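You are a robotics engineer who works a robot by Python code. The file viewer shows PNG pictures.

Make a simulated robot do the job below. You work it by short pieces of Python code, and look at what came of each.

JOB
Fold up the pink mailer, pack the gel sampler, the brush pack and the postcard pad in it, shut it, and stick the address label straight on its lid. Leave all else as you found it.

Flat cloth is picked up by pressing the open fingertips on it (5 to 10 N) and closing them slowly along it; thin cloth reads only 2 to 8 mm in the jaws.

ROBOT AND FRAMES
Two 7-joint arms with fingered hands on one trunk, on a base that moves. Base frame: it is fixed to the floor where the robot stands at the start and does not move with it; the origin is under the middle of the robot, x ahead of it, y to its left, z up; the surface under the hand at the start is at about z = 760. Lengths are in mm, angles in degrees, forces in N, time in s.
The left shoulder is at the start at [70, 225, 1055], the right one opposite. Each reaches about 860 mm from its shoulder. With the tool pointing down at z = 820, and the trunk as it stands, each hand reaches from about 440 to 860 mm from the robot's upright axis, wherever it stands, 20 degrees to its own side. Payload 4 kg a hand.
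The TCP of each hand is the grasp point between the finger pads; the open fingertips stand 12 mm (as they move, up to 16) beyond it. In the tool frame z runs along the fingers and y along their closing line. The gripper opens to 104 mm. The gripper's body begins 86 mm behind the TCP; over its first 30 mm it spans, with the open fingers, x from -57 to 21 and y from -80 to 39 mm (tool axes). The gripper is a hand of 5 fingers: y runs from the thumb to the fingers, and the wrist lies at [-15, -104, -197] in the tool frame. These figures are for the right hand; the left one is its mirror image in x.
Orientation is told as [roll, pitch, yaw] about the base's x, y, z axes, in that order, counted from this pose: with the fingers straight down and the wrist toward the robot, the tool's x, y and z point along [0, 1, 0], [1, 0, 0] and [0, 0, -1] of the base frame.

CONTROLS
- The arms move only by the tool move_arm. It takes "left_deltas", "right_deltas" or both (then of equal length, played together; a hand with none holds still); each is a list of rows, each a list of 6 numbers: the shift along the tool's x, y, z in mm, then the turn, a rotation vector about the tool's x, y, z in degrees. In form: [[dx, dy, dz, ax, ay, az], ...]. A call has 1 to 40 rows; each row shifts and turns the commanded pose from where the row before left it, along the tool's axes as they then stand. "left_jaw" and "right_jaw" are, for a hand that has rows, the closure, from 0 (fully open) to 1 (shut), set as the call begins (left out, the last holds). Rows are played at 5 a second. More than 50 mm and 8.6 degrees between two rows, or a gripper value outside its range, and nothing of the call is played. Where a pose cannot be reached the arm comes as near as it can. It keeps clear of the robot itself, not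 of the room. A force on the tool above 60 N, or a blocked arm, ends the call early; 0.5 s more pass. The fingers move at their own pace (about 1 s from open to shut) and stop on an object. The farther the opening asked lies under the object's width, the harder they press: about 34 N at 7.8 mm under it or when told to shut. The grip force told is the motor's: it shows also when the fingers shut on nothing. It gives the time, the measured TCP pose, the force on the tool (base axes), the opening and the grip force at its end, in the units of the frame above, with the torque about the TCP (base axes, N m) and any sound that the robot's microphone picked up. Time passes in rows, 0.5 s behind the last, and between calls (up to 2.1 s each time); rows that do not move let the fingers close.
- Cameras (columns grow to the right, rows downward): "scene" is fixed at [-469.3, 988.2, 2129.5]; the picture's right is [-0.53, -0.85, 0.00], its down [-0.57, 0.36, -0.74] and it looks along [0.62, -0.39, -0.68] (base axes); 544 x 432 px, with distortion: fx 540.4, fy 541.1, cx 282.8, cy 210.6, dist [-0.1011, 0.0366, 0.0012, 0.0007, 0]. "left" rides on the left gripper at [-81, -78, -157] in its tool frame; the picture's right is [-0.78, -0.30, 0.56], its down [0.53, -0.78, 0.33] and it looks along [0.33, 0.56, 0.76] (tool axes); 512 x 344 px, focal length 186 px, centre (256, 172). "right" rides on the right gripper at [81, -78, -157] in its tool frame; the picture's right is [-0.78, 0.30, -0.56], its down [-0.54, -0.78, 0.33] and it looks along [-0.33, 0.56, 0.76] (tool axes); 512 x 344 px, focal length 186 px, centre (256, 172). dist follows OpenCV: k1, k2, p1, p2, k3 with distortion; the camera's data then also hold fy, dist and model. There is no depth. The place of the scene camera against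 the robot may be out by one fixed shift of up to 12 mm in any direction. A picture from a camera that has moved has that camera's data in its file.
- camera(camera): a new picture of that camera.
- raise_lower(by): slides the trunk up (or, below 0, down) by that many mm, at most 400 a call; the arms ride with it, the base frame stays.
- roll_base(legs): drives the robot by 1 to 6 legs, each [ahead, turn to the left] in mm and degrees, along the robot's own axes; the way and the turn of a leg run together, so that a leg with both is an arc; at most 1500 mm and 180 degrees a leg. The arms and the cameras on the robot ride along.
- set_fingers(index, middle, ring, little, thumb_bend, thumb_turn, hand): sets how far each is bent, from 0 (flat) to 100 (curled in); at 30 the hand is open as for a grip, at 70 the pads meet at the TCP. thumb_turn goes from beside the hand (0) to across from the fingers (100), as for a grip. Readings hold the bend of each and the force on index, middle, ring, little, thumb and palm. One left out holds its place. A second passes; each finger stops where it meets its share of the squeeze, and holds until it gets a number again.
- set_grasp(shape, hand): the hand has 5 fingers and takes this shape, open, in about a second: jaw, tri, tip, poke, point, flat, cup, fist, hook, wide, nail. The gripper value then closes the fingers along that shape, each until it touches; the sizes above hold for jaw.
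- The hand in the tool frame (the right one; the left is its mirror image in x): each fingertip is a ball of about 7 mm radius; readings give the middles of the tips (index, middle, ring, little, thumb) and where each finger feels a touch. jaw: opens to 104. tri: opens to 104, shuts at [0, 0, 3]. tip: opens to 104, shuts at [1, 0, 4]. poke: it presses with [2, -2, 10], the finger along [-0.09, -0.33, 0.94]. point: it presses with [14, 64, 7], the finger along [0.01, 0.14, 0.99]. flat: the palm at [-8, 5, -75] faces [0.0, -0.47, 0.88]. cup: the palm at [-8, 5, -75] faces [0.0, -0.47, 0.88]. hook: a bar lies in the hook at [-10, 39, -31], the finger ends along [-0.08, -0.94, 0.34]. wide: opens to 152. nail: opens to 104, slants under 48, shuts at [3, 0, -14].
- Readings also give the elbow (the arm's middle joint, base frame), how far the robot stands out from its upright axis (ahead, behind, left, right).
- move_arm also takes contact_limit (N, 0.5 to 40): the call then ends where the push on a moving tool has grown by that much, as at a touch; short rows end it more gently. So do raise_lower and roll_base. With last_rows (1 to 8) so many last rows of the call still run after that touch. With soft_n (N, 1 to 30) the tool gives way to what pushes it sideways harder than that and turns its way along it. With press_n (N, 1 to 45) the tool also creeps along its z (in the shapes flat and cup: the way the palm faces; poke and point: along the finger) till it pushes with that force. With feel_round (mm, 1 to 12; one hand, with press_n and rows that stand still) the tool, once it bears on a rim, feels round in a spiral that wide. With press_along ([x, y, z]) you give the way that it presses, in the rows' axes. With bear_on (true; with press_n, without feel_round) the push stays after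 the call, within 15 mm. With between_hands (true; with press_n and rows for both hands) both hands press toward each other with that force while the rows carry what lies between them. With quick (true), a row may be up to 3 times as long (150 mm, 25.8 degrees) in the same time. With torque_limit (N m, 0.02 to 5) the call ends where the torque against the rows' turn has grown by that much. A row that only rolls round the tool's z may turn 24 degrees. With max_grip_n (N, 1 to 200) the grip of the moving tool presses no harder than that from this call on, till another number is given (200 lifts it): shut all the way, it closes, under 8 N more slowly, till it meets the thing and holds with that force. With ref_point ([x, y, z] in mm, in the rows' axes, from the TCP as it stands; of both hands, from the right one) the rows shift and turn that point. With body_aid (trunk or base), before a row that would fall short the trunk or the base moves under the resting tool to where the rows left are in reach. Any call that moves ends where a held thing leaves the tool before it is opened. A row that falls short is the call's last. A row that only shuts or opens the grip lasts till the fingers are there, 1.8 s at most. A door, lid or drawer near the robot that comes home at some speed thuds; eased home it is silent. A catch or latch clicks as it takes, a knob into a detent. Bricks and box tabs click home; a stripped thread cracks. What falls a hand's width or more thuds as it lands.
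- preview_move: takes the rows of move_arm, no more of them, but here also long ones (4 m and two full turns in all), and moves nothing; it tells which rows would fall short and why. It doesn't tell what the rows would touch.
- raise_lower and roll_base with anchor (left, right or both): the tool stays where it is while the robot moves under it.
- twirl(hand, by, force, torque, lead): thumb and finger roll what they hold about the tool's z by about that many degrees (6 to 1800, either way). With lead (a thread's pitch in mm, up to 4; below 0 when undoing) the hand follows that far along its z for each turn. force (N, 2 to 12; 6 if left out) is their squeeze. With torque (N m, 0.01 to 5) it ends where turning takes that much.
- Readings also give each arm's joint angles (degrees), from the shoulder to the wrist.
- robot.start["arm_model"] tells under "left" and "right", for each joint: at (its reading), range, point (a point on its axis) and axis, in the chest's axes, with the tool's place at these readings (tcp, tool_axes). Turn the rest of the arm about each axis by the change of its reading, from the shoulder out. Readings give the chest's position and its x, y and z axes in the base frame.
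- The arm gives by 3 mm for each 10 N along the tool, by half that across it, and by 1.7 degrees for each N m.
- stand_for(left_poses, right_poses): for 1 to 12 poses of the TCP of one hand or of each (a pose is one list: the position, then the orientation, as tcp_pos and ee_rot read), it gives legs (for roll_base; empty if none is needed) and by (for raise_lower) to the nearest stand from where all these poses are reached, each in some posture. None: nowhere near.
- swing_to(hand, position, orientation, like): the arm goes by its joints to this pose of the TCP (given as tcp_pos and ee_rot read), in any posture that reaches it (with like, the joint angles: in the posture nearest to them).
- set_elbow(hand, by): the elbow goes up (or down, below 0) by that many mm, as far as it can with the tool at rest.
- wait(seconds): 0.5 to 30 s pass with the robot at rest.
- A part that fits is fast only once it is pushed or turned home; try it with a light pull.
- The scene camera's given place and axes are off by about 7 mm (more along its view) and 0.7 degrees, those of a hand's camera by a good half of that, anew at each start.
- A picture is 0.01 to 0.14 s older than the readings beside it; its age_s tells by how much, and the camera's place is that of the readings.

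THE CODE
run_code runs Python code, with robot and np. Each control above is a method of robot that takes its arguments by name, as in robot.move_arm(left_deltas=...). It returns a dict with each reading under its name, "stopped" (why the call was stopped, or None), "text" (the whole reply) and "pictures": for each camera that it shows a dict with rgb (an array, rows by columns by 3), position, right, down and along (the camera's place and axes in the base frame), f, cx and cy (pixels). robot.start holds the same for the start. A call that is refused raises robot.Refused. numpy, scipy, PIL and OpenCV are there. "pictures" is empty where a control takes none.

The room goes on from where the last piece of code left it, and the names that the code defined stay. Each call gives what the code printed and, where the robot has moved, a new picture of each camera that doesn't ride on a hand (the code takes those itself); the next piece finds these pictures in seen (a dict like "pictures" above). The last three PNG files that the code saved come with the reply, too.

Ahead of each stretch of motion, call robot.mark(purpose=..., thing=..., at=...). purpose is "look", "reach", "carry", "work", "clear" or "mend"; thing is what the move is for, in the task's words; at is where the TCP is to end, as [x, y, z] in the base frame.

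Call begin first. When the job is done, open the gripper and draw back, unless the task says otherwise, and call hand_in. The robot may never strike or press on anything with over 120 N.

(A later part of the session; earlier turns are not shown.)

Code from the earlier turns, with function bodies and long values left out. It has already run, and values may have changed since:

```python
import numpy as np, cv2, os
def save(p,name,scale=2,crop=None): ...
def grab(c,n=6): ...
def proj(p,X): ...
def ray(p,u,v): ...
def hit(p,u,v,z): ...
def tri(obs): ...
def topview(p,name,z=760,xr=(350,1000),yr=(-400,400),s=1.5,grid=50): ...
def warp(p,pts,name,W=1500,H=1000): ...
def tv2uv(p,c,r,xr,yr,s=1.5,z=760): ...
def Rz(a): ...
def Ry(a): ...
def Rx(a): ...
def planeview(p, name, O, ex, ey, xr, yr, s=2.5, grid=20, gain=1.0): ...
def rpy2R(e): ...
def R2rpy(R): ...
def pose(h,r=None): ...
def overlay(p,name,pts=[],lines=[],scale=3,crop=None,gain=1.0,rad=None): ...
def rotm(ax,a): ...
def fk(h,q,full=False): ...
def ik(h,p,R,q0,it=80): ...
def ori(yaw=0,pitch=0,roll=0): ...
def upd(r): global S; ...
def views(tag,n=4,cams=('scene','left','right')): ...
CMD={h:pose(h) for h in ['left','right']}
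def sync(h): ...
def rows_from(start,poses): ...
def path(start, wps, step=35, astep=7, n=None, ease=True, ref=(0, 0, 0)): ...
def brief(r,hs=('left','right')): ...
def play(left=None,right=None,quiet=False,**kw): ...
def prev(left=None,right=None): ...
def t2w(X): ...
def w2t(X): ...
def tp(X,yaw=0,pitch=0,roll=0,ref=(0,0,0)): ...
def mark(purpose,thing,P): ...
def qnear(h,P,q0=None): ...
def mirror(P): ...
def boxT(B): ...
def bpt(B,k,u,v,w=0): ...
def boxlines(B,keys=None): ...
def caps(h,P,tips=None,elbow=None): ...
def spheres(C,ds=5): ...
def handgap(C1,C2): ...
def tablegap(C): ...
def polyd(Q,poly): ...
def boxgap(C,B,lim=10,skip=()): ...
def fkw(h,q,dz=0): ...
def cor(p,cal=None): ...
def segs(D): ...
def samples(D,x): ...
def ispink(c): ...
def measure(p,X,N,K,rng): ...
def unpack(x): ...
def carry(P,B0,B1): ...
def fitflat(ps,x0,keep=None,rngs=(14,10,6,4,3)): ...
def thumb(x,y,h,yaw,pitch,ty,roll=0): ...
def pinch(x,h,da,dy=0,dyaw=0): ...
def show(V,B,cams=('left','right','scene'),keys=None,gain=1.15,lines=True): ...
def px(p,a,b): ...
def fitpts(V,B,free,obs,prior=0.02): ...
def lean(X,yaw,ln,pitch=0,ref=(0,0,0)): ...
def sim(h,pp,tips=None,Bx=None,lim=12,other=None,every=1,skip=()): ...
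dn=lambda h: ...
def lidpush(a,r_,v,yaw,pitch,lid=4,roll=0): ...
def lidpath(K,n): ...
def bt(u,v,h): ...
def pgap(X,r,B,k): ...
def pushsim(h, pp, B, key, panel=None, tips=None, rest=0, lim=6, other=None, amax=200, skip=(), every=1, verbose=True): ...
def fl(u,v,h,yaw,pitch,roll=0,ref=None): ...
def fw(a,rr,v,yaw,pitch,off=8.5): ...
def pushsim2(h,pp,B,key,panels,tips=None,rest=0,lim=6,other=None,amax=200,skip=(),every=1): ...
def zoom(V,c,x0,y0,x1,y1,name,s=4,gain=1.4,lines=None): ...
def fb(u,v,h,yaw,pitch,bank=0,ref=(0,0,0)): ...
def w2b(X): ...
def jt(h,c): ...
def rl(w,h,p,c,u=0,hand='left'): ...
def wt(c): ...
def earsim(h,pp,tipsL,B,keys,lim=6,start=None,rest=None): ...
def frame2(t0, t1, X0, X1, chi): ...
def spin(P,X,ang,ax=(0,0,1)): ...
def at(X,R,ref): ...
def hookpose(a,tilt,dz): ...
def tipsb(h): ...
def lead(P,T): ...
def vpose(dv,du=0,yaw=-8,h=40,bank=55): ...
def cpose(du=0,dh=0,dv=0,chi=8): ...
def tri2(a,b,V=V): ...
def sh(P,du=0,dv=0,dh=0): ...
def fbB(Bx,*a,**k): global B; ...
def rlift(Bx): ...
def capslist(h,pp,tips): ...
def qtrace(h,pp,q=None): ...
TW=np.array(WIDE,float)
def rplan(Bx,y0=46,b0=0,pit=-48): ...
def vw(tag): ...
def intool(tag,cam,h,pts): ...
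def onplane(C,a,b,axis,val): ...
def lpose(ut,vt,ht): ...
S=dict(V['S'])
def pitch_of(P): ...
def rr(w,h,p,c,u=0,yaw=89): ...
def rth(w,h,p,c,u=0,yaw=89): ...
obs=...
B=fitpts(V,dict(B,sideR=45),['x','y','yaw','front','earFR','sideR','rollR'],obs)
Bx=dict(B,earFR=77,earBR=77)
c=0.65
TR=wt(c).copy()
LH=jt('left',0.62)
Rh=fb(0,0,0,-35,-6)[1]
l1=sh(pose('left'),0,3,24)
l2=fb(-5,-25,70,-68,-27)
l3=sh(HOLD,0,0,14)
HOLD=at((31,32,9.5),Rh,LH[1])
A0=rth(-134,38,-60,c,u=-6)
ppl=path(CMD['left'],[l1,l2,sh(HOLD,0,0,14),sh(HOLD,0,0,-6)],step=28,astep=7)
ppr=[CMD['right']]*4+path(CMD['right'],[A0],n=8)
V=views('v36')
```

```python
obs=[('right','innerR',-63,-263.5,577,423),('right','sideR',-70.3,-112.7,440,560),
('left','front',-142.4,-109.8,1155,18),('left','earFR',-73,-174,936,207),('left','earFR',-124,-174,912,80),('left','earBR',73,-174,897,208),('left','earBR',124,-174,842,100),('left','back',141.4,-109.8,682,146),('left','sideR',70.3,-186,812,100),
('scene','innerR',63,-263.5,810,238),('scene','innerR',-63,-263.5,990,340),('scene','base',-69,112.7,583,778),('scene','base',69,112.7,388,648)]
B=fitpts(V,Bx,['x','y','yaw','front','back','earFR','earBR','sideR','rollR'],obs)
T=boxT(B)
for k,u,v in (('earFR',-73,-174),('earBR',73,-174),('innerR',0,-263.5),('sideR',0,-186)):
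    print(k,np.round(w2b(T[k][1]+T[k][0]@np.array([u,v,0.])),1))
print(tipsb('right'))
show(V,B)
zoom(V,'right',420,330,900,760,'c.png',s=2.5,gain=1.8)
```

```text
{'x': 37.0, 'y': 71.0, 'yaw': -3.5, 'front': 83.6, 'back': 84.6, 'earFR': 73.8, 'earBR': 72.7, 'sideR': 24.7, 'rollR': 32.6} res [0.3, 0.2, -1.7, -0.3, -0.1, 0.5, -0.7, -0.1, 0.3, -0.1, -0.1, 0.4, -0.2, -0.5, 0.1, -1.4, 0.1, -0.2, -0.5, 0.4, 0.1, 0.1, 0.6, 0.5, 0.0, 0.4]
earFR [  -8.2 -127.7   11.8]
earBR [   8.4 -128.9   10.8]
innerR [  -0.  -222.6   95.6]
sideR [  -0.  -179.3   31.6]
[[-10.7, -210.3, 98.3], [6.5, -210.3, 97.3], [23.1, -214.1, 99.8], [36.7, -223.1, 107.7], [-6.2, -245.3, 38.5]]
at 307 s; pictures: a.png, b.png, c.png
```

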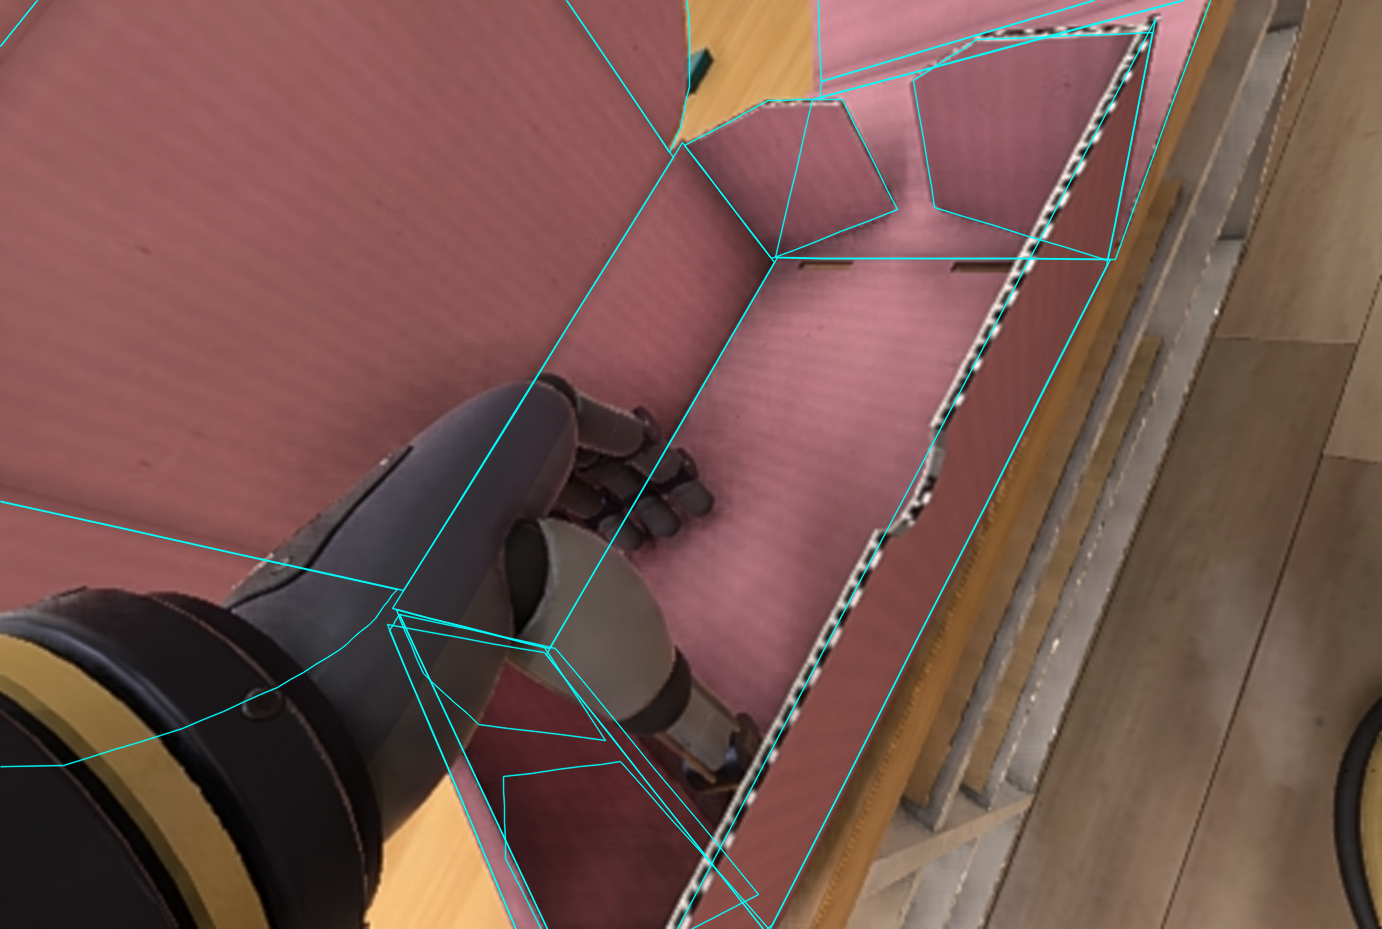

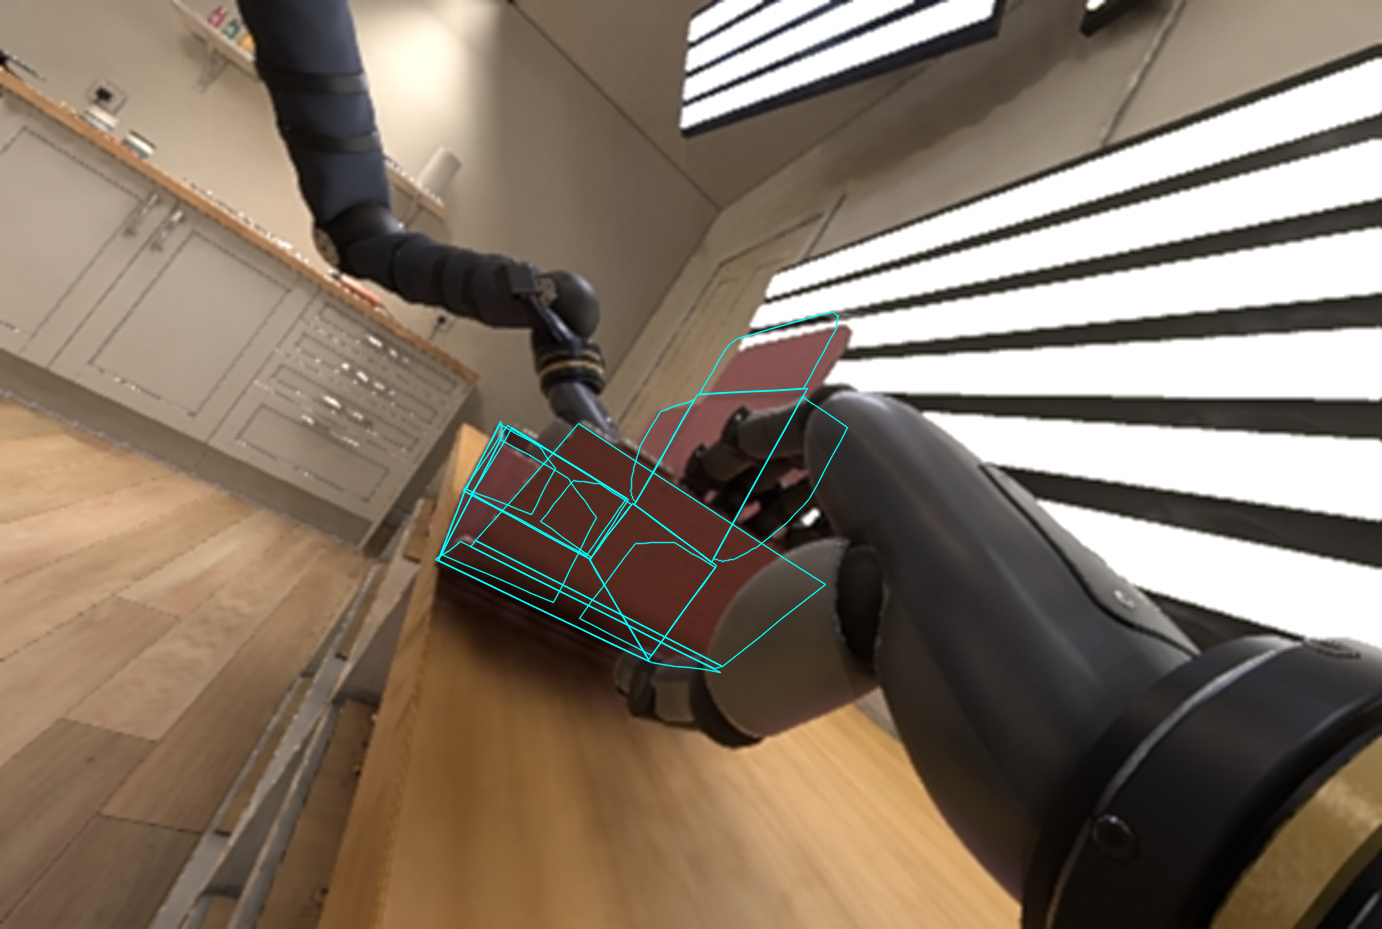

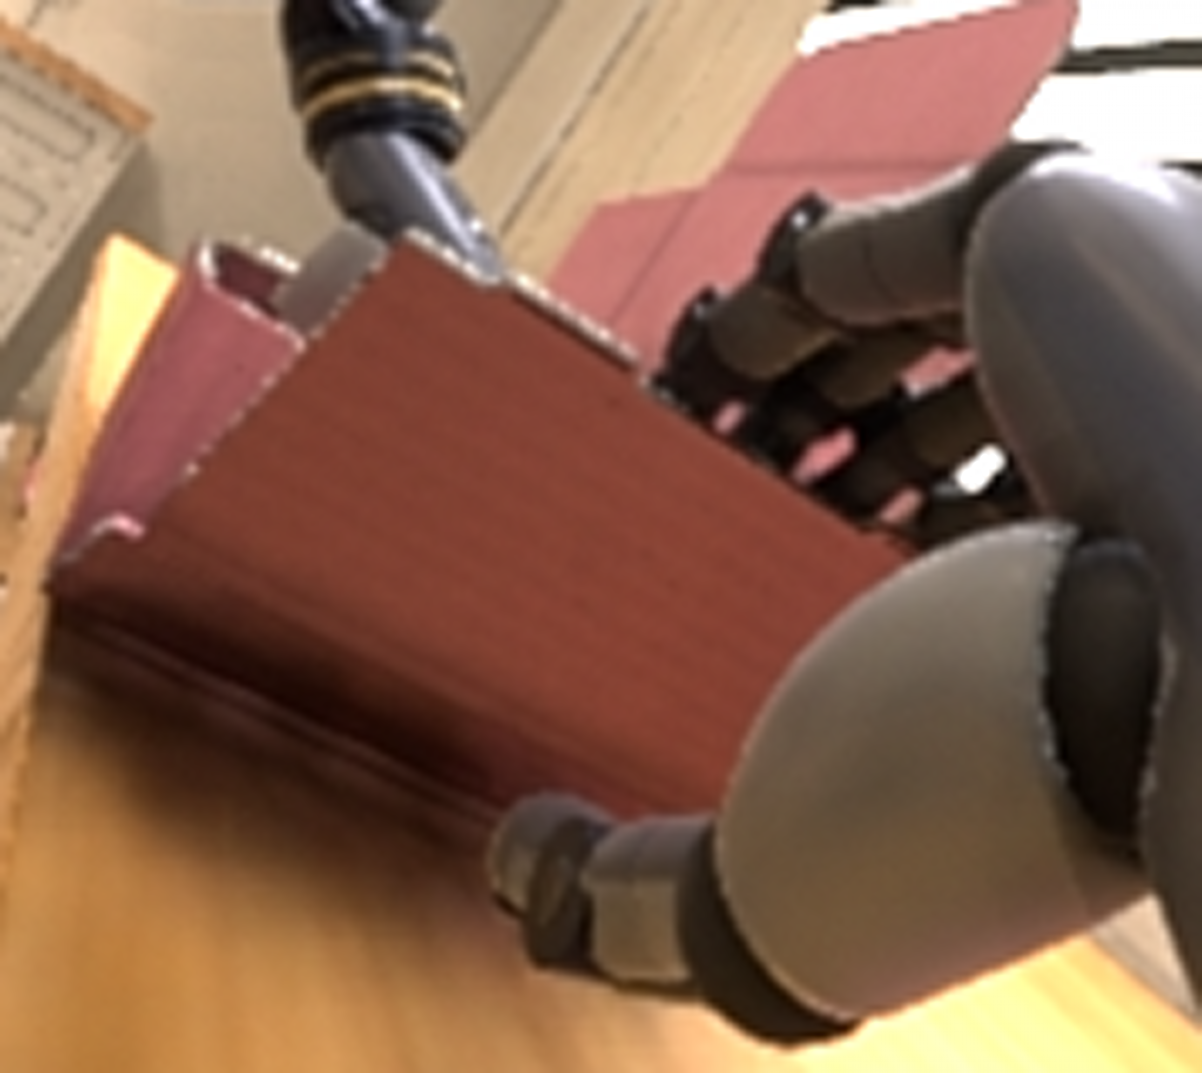

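```python
TR=np.array(S['right_fingertips']);print(TR)
def rr(w,h,p,u=6,yaw=89): return fb(u,-(112.7-w),h,yaw,p,0,ref=TR[1])
def rth(w,h,p,u=-6,yaw=89): return fb(u,-(112.7-w),h,yaw,p,0,ref=TR[4])
u1=rr(-92,122,-60);u2=rr(-135,124,-59);u3=rr(-142,100,-58);u4=rr(-130,76,-57)
ppr=path(CMD['right'],[u1,u2,u3,u4],step=16,ref=TR[1])
sim('right',ppr,TR,B,lim=10)
prev(right=ppr)
```

```text
[[  6.1  34.3   3.7]
 [-11.1  33.7   4.4]
 [-27.8  34.2   0.1]
 [-41.6  36.7 -11.3]
 [  0.6 -34.9   3.3]]
0 [  17 -157   76] [ 37  46 -53  69 -17  72  69] e0 tab 36.6 forearm innerR/f2:7.3 innerR/f1:8.2 innerR/f0:8.6 
1 [  18 -154   89] [ 37  47 -53  71 -16  71  70] e0 tab 49 forearm  
2 [  18 -154   95] [ 38  47 -54  72 -16  70  71] e0 tab 55.8 forearm  
3 [  17 -164   96] [ 38  48 -54  72 -16  71  71] e0 tab 57.3 thumb  
4 [  16 -181   97] [ 38  50 -54  70 -15  74  71] e0 tab 58.1 thumb  
5 [  15 -195   97] [ 38  51 -54  69 -15  75  71] e0 tab 58.5 thumb  
6 [  15 -201   91] [ 38  51 -54  68 -15  76  70] e0 tab 52.3 thumb  
7 [  15 -204   75] [ 38  50 -55  65 -15  78  69] e0 tab 36.9 thumb  
8 [  15 -202   64] [ 38  49 -56  63 -16  78  68] e0 tab 25.2 thumb  
9 [  15 -197   55] [ 38  48 -57  63 -16  78  67] e0 tab 16.2 thumb  
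10 [  15 -193   50] [ 38  47 -57  62 -16  77  66] e0 tab 11.9 thumb  
preview 11 rows: every row is in reach
right fingertips at the last pose, as now bent (base frame): [[714.0, -225.0, 838.0], [730.0, -221.0, 838.0], [747.0, -221.0, 840.0], [763.0, -226.0, 848.0], [728.0, -261.0, 781.0]]
at 307 s; pictures: scene
```

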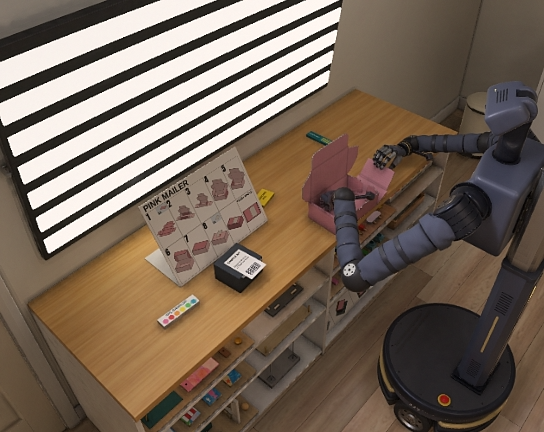

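```python
u1=rr(-90,132,-60);u2=rr(-132,132,-59);u3=rr(-142,102,-58);u4=rr(-130,77,-57)
ppr=path(CMD['right'],[u1,u2,u3,u4],step=18,ref=TR[1])
mark('mend','pink mailer right inner wall',u4)
r=play(right=ppr)
V=views('v37');show(V,B)
```

```text
t 310.2 stopped None
  left tcp [664.   51.2 773.2] T [ 45.2 108.7  12.9] err [ 1.8 -0.3  4.2] 0.3 F [-0.2  0.6  4. ] w 79.5 ff [0.0, 0.0, 0.1, 0.0, 4.3, 0.0] q [38, 38, -52, 104, 44, -56, 12]
  right tcp [ 724.3 -244.5  812.8] T [  15.3 -191.6   52.5] err [-0.1  1.2  1.4] 0.5 F [ 0.1  0.9 -0.4] w 53.7 ff [0.0, 0.0, 0.0, 0.0, 0.0, 0.0] q [37, 46, -54, 62, -19, 78, 68]
   left_touch [None, None, None, None, [0.5, -71.7, 3.1]]
   right joints allow a turn about the tool's z of [130.0, -260.0]
at 310 s; pictures: scene, a.png, b.png, c.png
```

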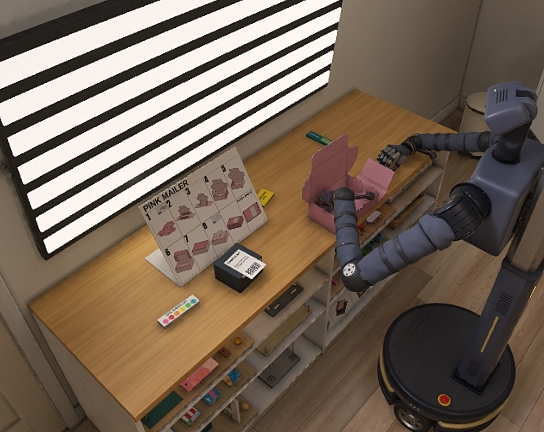

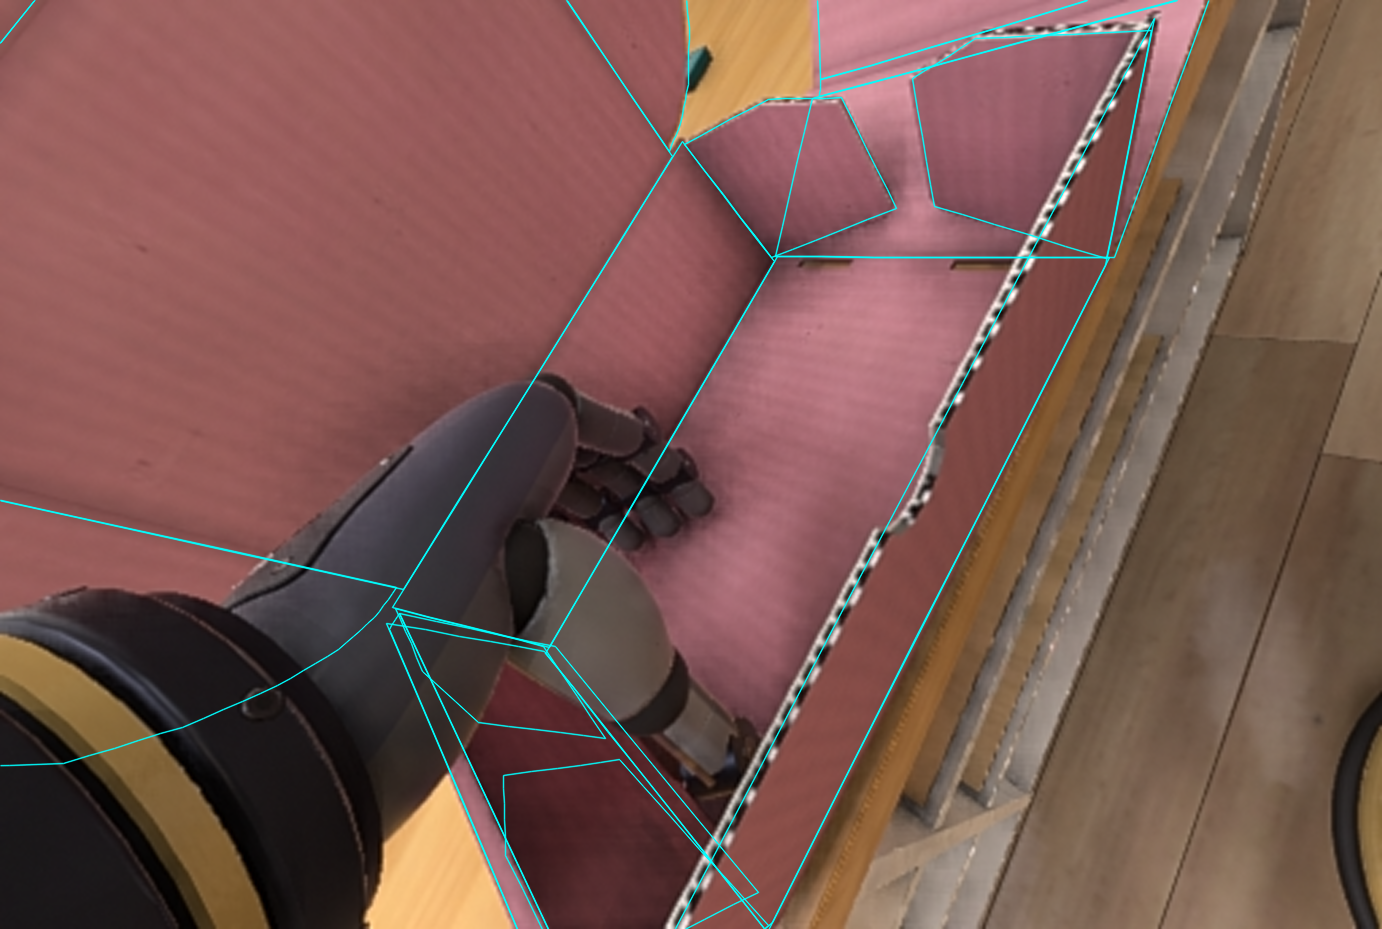

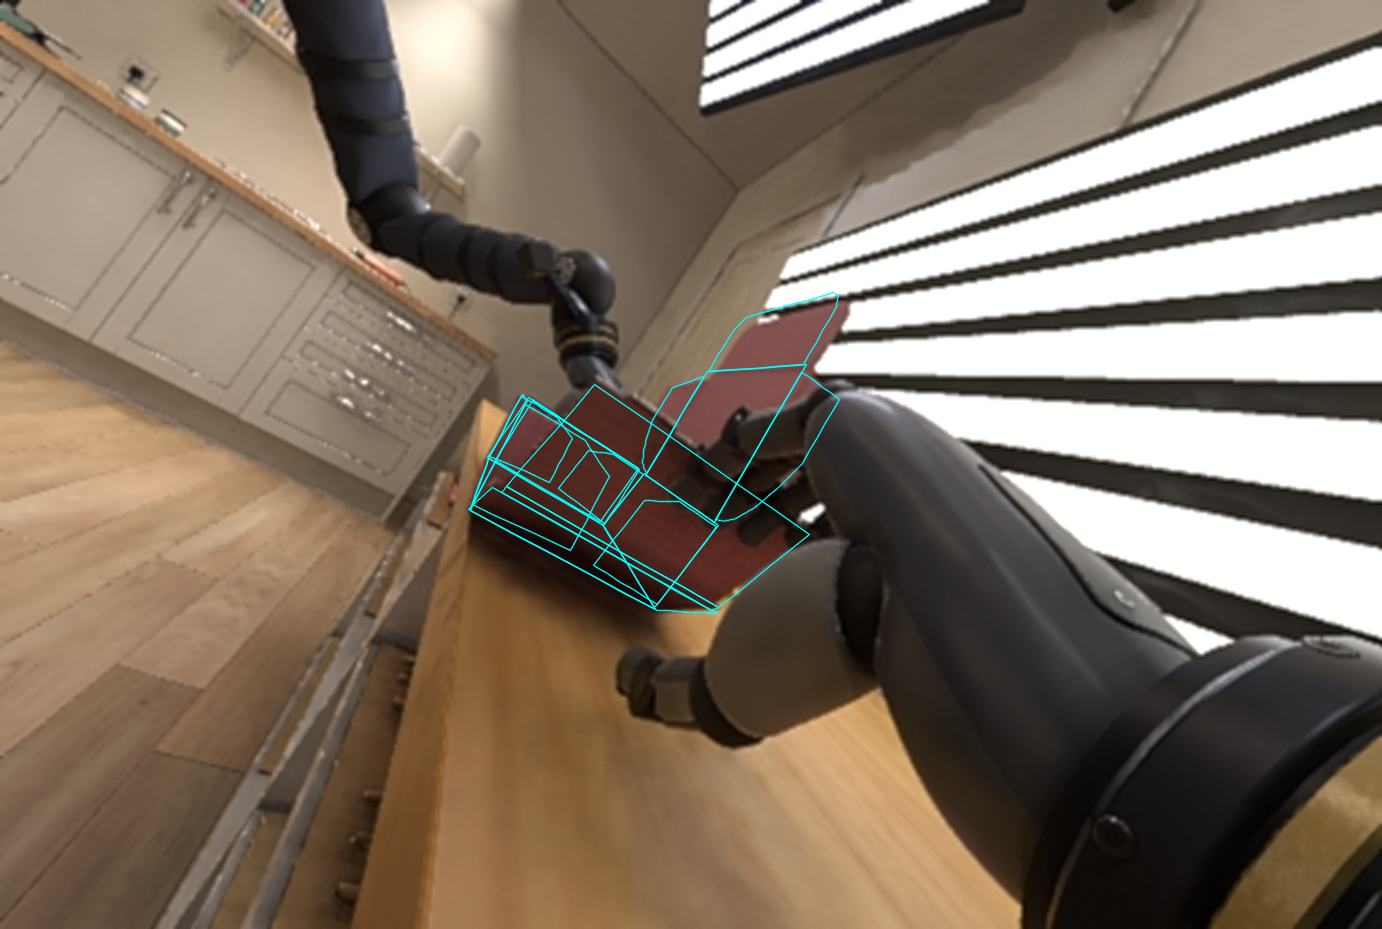

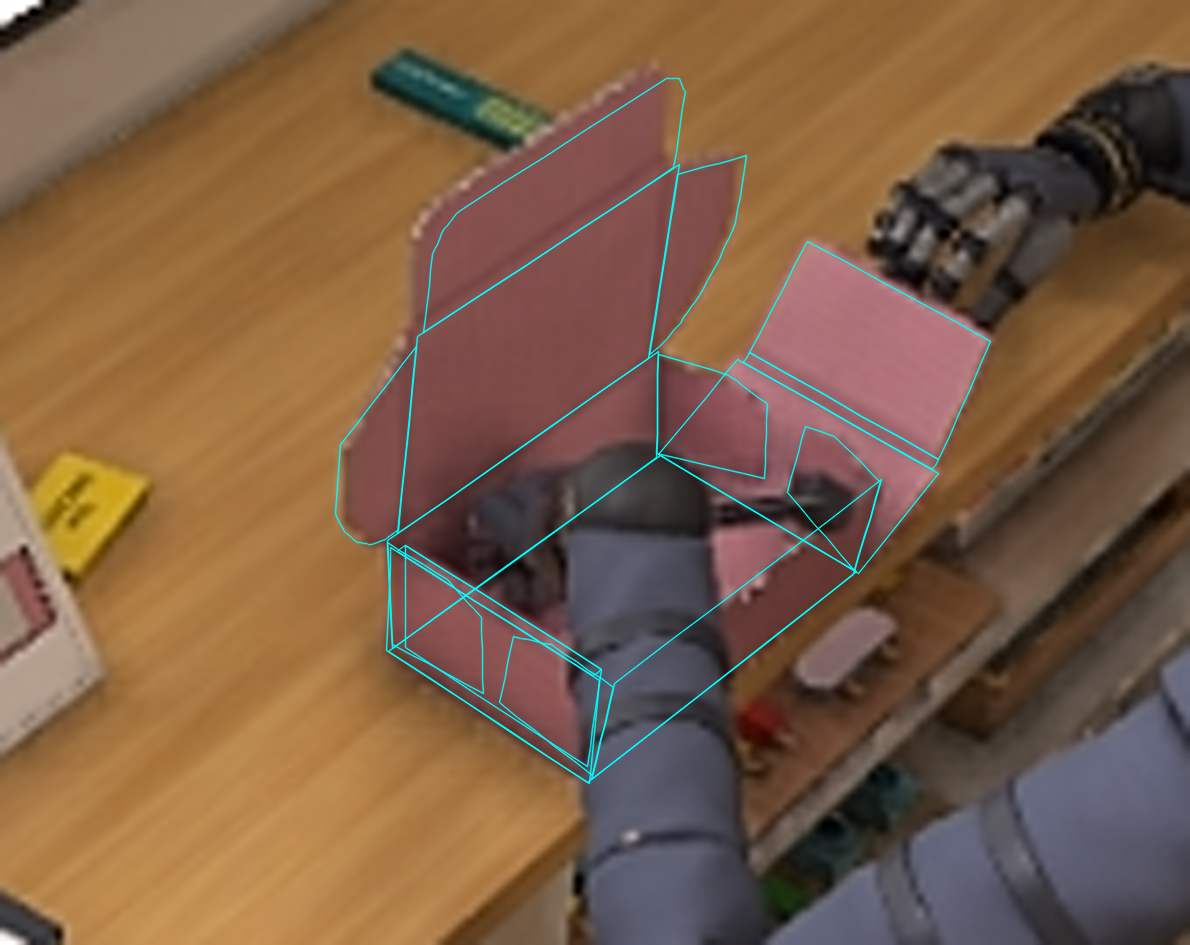

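```python
Pth=pose('left');Xth=Pth[0]+Pth[1]@np.array(S['left_fingertips'][4])
Lp=sh(spin(CMD['left'],Xth,3,Pth[1][:,0]),0,0,-4);print(pitch_of(CMD['left']),pitch_of(Lp))
v1=rr(-104,76,-59);v2=rr(-84,87,-60);v3=rr(-64,98,-60)
ppr=path(CMD['right'],[v1,v2,v3],step=8,ref=TR[1])
mark('work','pink mailer right side wall',v3)
r=play(left=path(CMD['left'],[Lp],n=3),right=ppr)
print(tipsb('left'),tipsb('right'))
V=views('v38');show(V,dict(B,sideR=47,rollR=40))
```

```text
6.000000000000001 3.0000183684318973
t 313.6 stopped None
  left tcp [665.5  48.8 773.6] T [ 45.9 106.   13.3] err [ 2.6 -3.1 12.1] 1.5 F [-1.2 -0.9 14.4] w 80.7 ff [10.5, 2.8, 0.0, 0.0, 0.6, 0.0] q [38, 37, -52, 103, 45, -58, 12]
  right tcp [ 708.2 -179.2  833.1] T [  19.3 -124.5   72.8] err [-0.3  1.   1.8] 0.1 F [-0.3  0.3  1.9] w 53.6 ff [0.3, 0.0, 0.1, 0.0, 0.0, 0.0] q [37, 43, -54, 70, -18, 69, 69]
   left_touch [[-10.0, 30.2, 12.9], [10.6, 25.1, 12.7], None, None, [0.9, -68.2, 4.8]]
   right_touch [[10.1, 35.9, 11.6], None, None, None, None]
   left joints allow a turn about the tool's z of [180.0, -100.0]
   right joints allow a turn about the tool's z of [270.0, -360.0]
[[26.1, 13.9, 10.4], [35.4, 28.6, 10.7], [45.2, 42.6, 15.4], [53.9, 53.5, 27.0], [-48.0, 75.1, 10.3]] [[-11.5, -175.7, 100.7], [5.7, -175.7, 99.8], [22.3, -179.4, 102.3], [36.0, -188.2, 110.2], [-6.7, -210.7, 40.9]]
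at 314 s; pictures: scene, a.png, b.png, c.png
```

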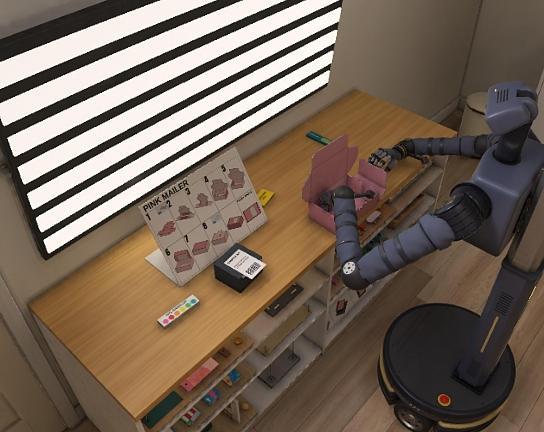

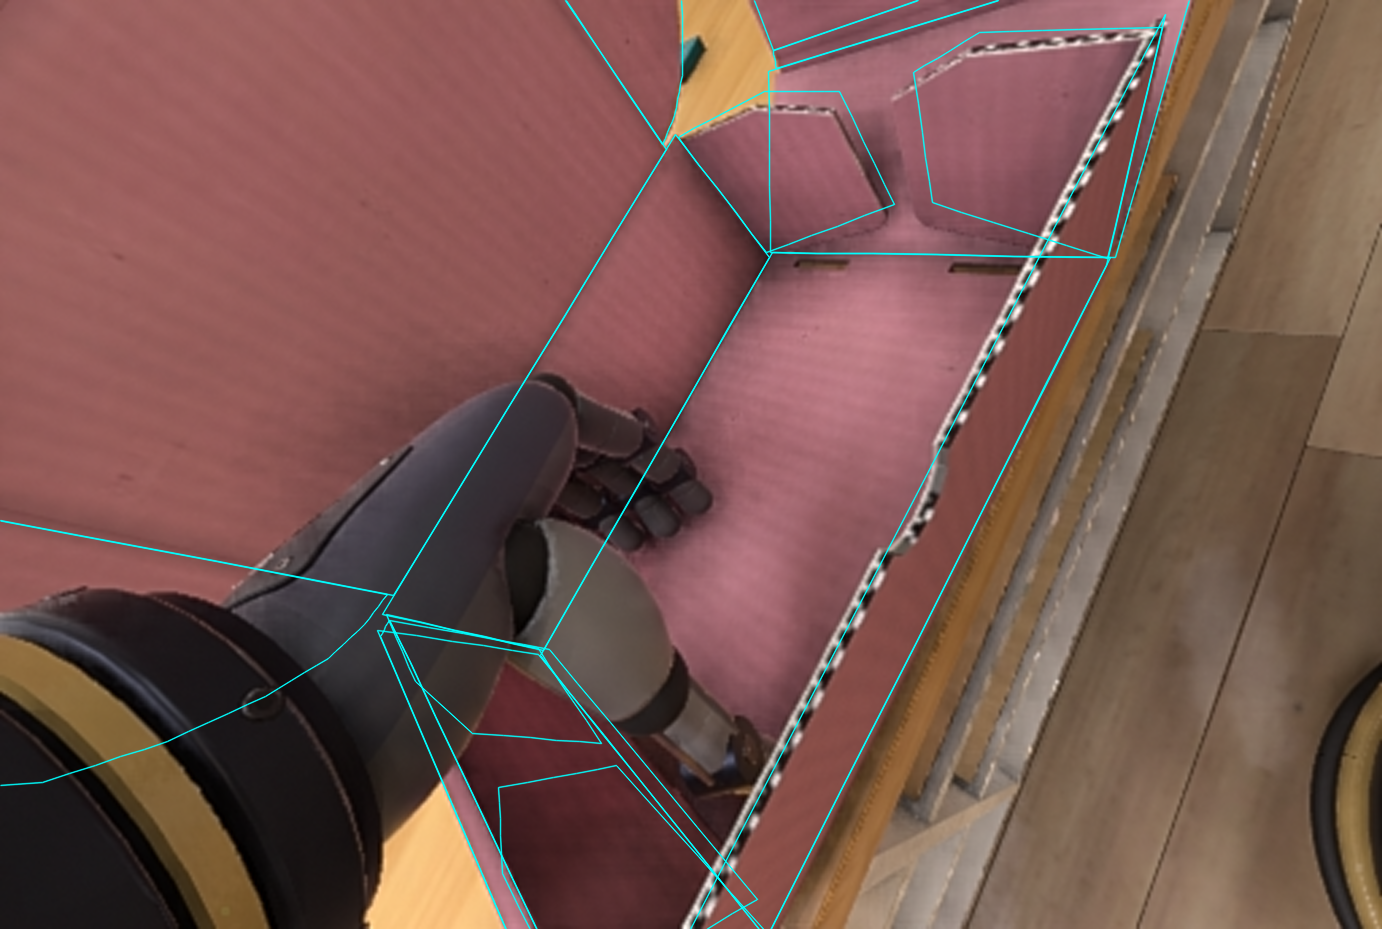

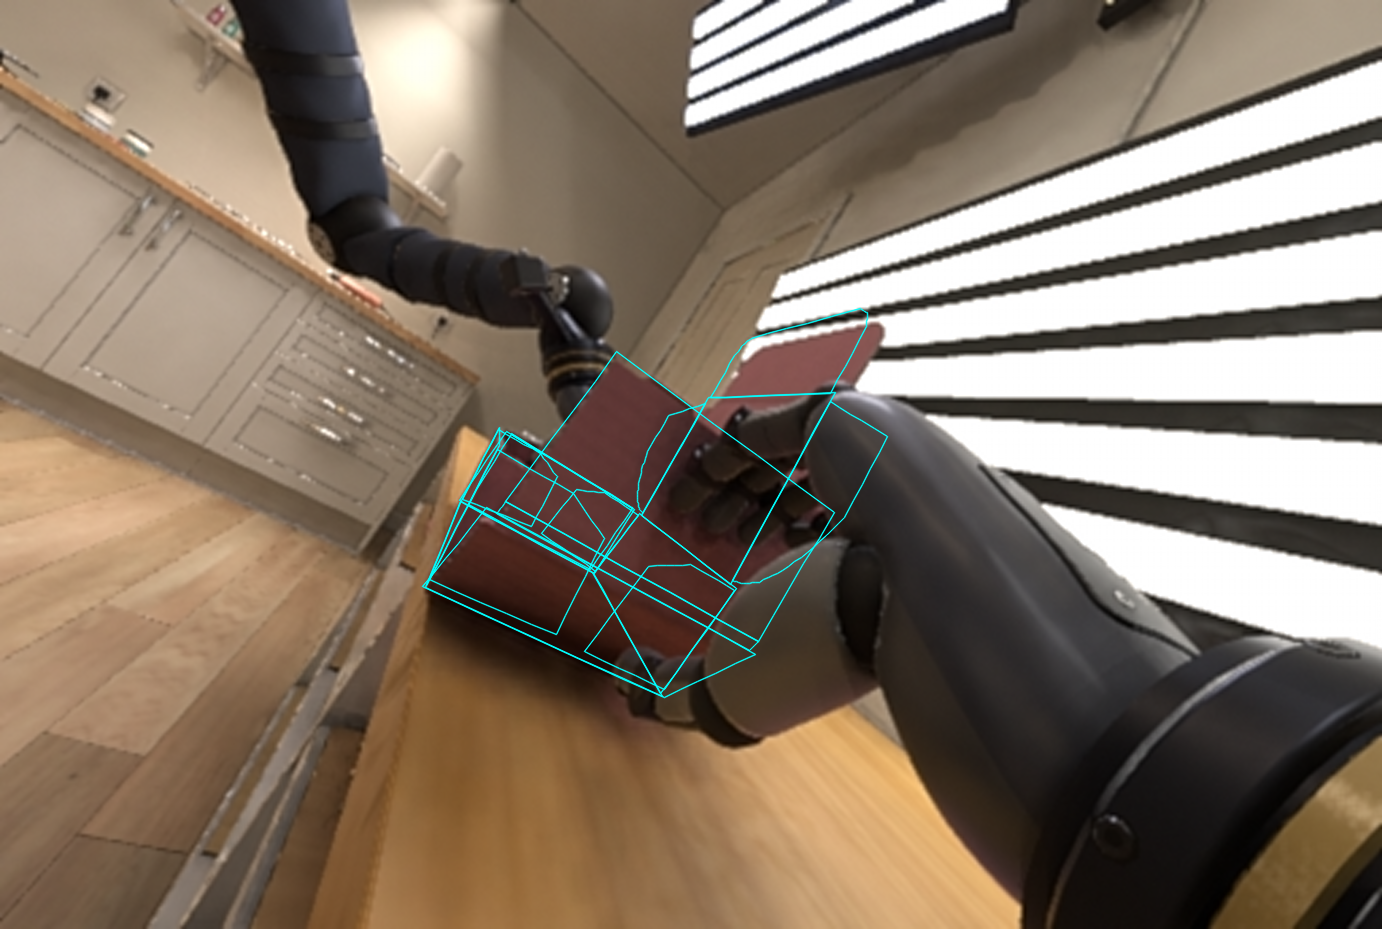

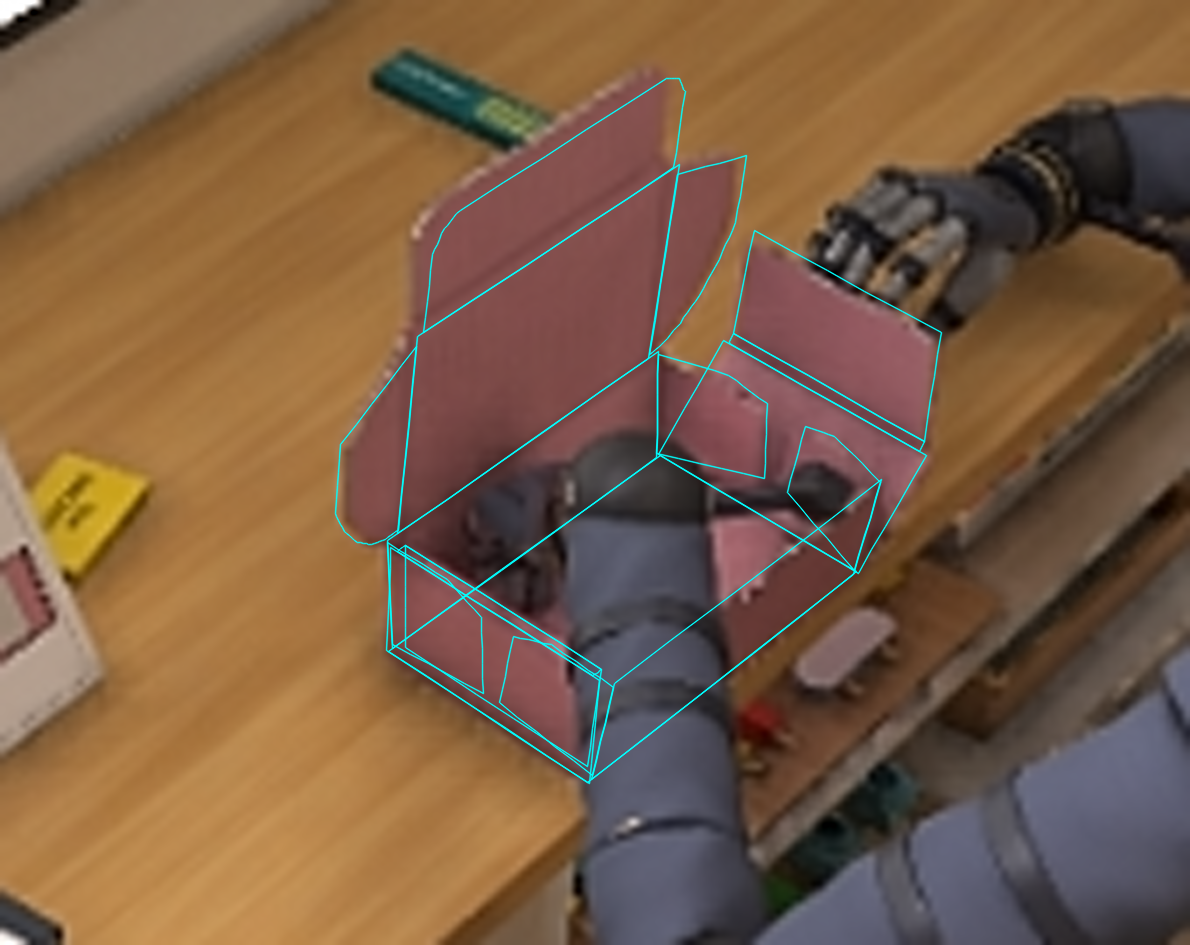

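```python
B.update(earFR=90,earBR=90,back=83,lid=6)
Lc=caps('left',pose('left'),None,S['left_elbow'])
k1=rth(-50,41,-60);k2=rth(-10,47,-58);k3=rth(-8.5,54,-40);k4=rth(-8.5,52,-22);k5=rth(-8.5,46,-8)
ppr=path(CMD['right'],[k1,k2,k3,k4,k5],step=11,astep=5,ref=TR[4])
print(len(ppr))
i2=[i for i,P in enumerate(ppr) if w2b(P[0]+P[1]@TR[4])[1]>-125][0];print(i2)
Bs=pushsim2('right',ppr[i2:],dict(B,sideR=89,rollR=30),'rollR',['innerR'],TR,rest=30,other=Lc,amax=185,lim=8)
prev(right=ppr)
```

```text
22
9
0 rollR 62 f1 innerR [   6 -226] d0 | [ 40  36 -58  75 -23  56  73] e0 tab 39.8 thumb earFR/thumb:4.2 sideR/thumb:0 hands 85.9 f1 palm
1 rollR 67 f1 innerR [   6 -229] d0 | [ 42  38 -60  78 -26  52  76] e0 tab 41.7 thumb earFR/thumb:3.7 sideR/thumb:-0.7 hands 80.9 f1 palm
2 rollR 71 f1 innerR [   6 -232] d0 | [ 45  39 -64  81 -29  49  81] e0 tab 44 thumb earFR/thumb:3.3 sideR/thumb:-1.2 hands 76.2 f1 palm
3 rollR 75 f1 innerR [   7 -235] d1 | [ 49  40 -67  83 -32  46  85] e0 tab 46 thumb earFR/thumb:3.1 sideR/thumb:-1.5 hands 71.8 f1 palm
4 rollR 80 f1 innerR [   7 -237] d1 | [ 53  41 -71  85 -36  43  91] e0 tab 46.8 thumb earFR/thumb:3.1 sideR/thumb:-1.6 hands 67.9 f1 palm
5 rollR 86 f1 innerR [   7 -238] d1 | [ 57  41 -75  86 -40  41  96] e0 tab 46.7 thumb earFR/thumb:3 sideR/thumb:-1.6 hands 64.4 f1 palm
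6 rollR 92 f1 innerR [   7 -240] d1 | [ 61  41 -80  88 -44  39 102] e0 tab 46.2 thumb earFR/thumb:3 sideR/thumb:-1.6 hands 61.5 f1 palm
7 rollR 98 f1 innerR [   7 -241] d1 | [ 65  41 -84  88 -48  38 107] e0 tab 45.6 thumb earFR/thumb:3 sideR/thumb:-1.6 spineR/thumb:7.8 hands 59.3 f1 palm
8 rollR 103 f1 innerR [   7 -243] d0 | [ 69  40 -89  89 -52  37 113] e0 tab 44.9 thumb earFR/thumb:3 sideR/thumb:-1.6 spineR/thumb:6.7 hands 57.2 f2 f0p
9 rollR 109 f1 innerR [   7 -245] d0 | [ 73  38 -93  89 -56  36 119] e0 tab 43.6 thumb earFR/thumb:2.9 sideR/thumb:-1.6 spineR/thumb:5.7 hands 53.6 f2 f0p
10 rollR 116 f1 innerR [   7 -248] d1 | [ 77  36 -97  89 -60  37 125] e0 tab 41.7 thumb earFR/thumb:2.8 sideR/thumb:-1.5 spineR/thumb:4.5 hands 50.2 f2 f0p
11 rollR 121 f1 innerR [   7 -250] d1 | [ 79  35 -99  89 -63  37 130] e0 tab 39.8 thumb earFR/thumb:2.8 sideR/thumb:-1.5 spineR/thumb:3.3 hands 47.1 f1p palm
12 rollR 123 f1 innerR [   7 -251] d0 | [  80   34 -100   89  -65   38  132] e0 tab 38.8 thumb earFR/thumb:2.7 sideR/thumb:-1.5 spineR/thumb:2.6 hands 45.2 f1p palm
preview 22 rows: every row is in reach
right fingertips at the last pose, as now bent (base frame): [[669.0, -40.0, 816.0], [686.0, -36.0, 816.0], [702.0, -33.0, 820.0], [716.0, -29.0, 832.0], [690.0, -105.0, 808.0]]
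at 314 s; pictures: scene
```

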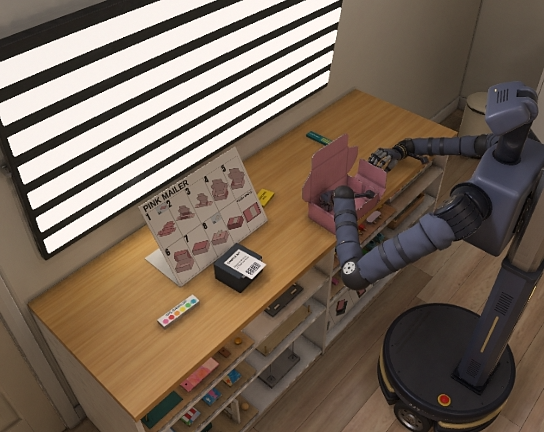

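```python
pp1=path(CMD['right'],[k1,k2,k3,rth(-8.5,53,-28)],step=11,astep=5,ref=TR[4])
mark('work','pink mailer right inner wall',pp1[-1])
r=play(right=pp1)
print(tipsb('left'),tipsb('right'))
V=views('v39');B.update(sideR=88,rollR=96);show(V,B)
```

```text
t 317.0 stopped stopped in row 16 (left hand): the held thing left the tool; the commanded pose is now the measured one
  left tcp [665.   50.2 772.9] T [ 45.8 107.5  12.6] err [ 2.5 -1.6 11.4] 1.5 F [1.3 1.2 2.5] w 80.3 ff [0.1, 2.4, 0.0, 0.0, 0.2, 0.0] q [38, 37, -52, 103, 44, -58, 12]
  right tcp [686.2 -81.6 838. ] T [ 27.1 -24.7  77.7] err [ 0.6 -4.2  5.4] 11.2 F [-0.5 -2.3 -0.1] w 43.1 ff [0.7, 1.0, 0.0, 0.1, 2.8, 0.0] q [53, 41, -72, 85, -37, 42, 92]
   left_touch [None, [8.1, 25.6, 12.8], None, None, None]
   right_touch [[9.6, 27.4, 13.0], [-9.4, 27.6, 12.1], None, None, [0.7, -25.6, 7.6]]
   right joints allow a turn about the tool's z of [240.0, -360.0]
   stopped in row 16 (left hand) the held thing left the tool; the commanded pose is now the measured one
[[24.7, 16.1, 9.7], [35.4, 30.2, 9.9], [45.0, 44.1, 14.9], [53.6, 54.9, 26.6], [-46.9, 76.7, 9.4]] [[-9.8, -72.1, 92.3], [8.4, -70.7, 93.6], [23.8, -77.6, 93.3], [38.6, -83.9, 104.4], [-5.6, -117.2, 56.8]]
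at 317 s; pictures: scene, a.png, b.png, c.png
```

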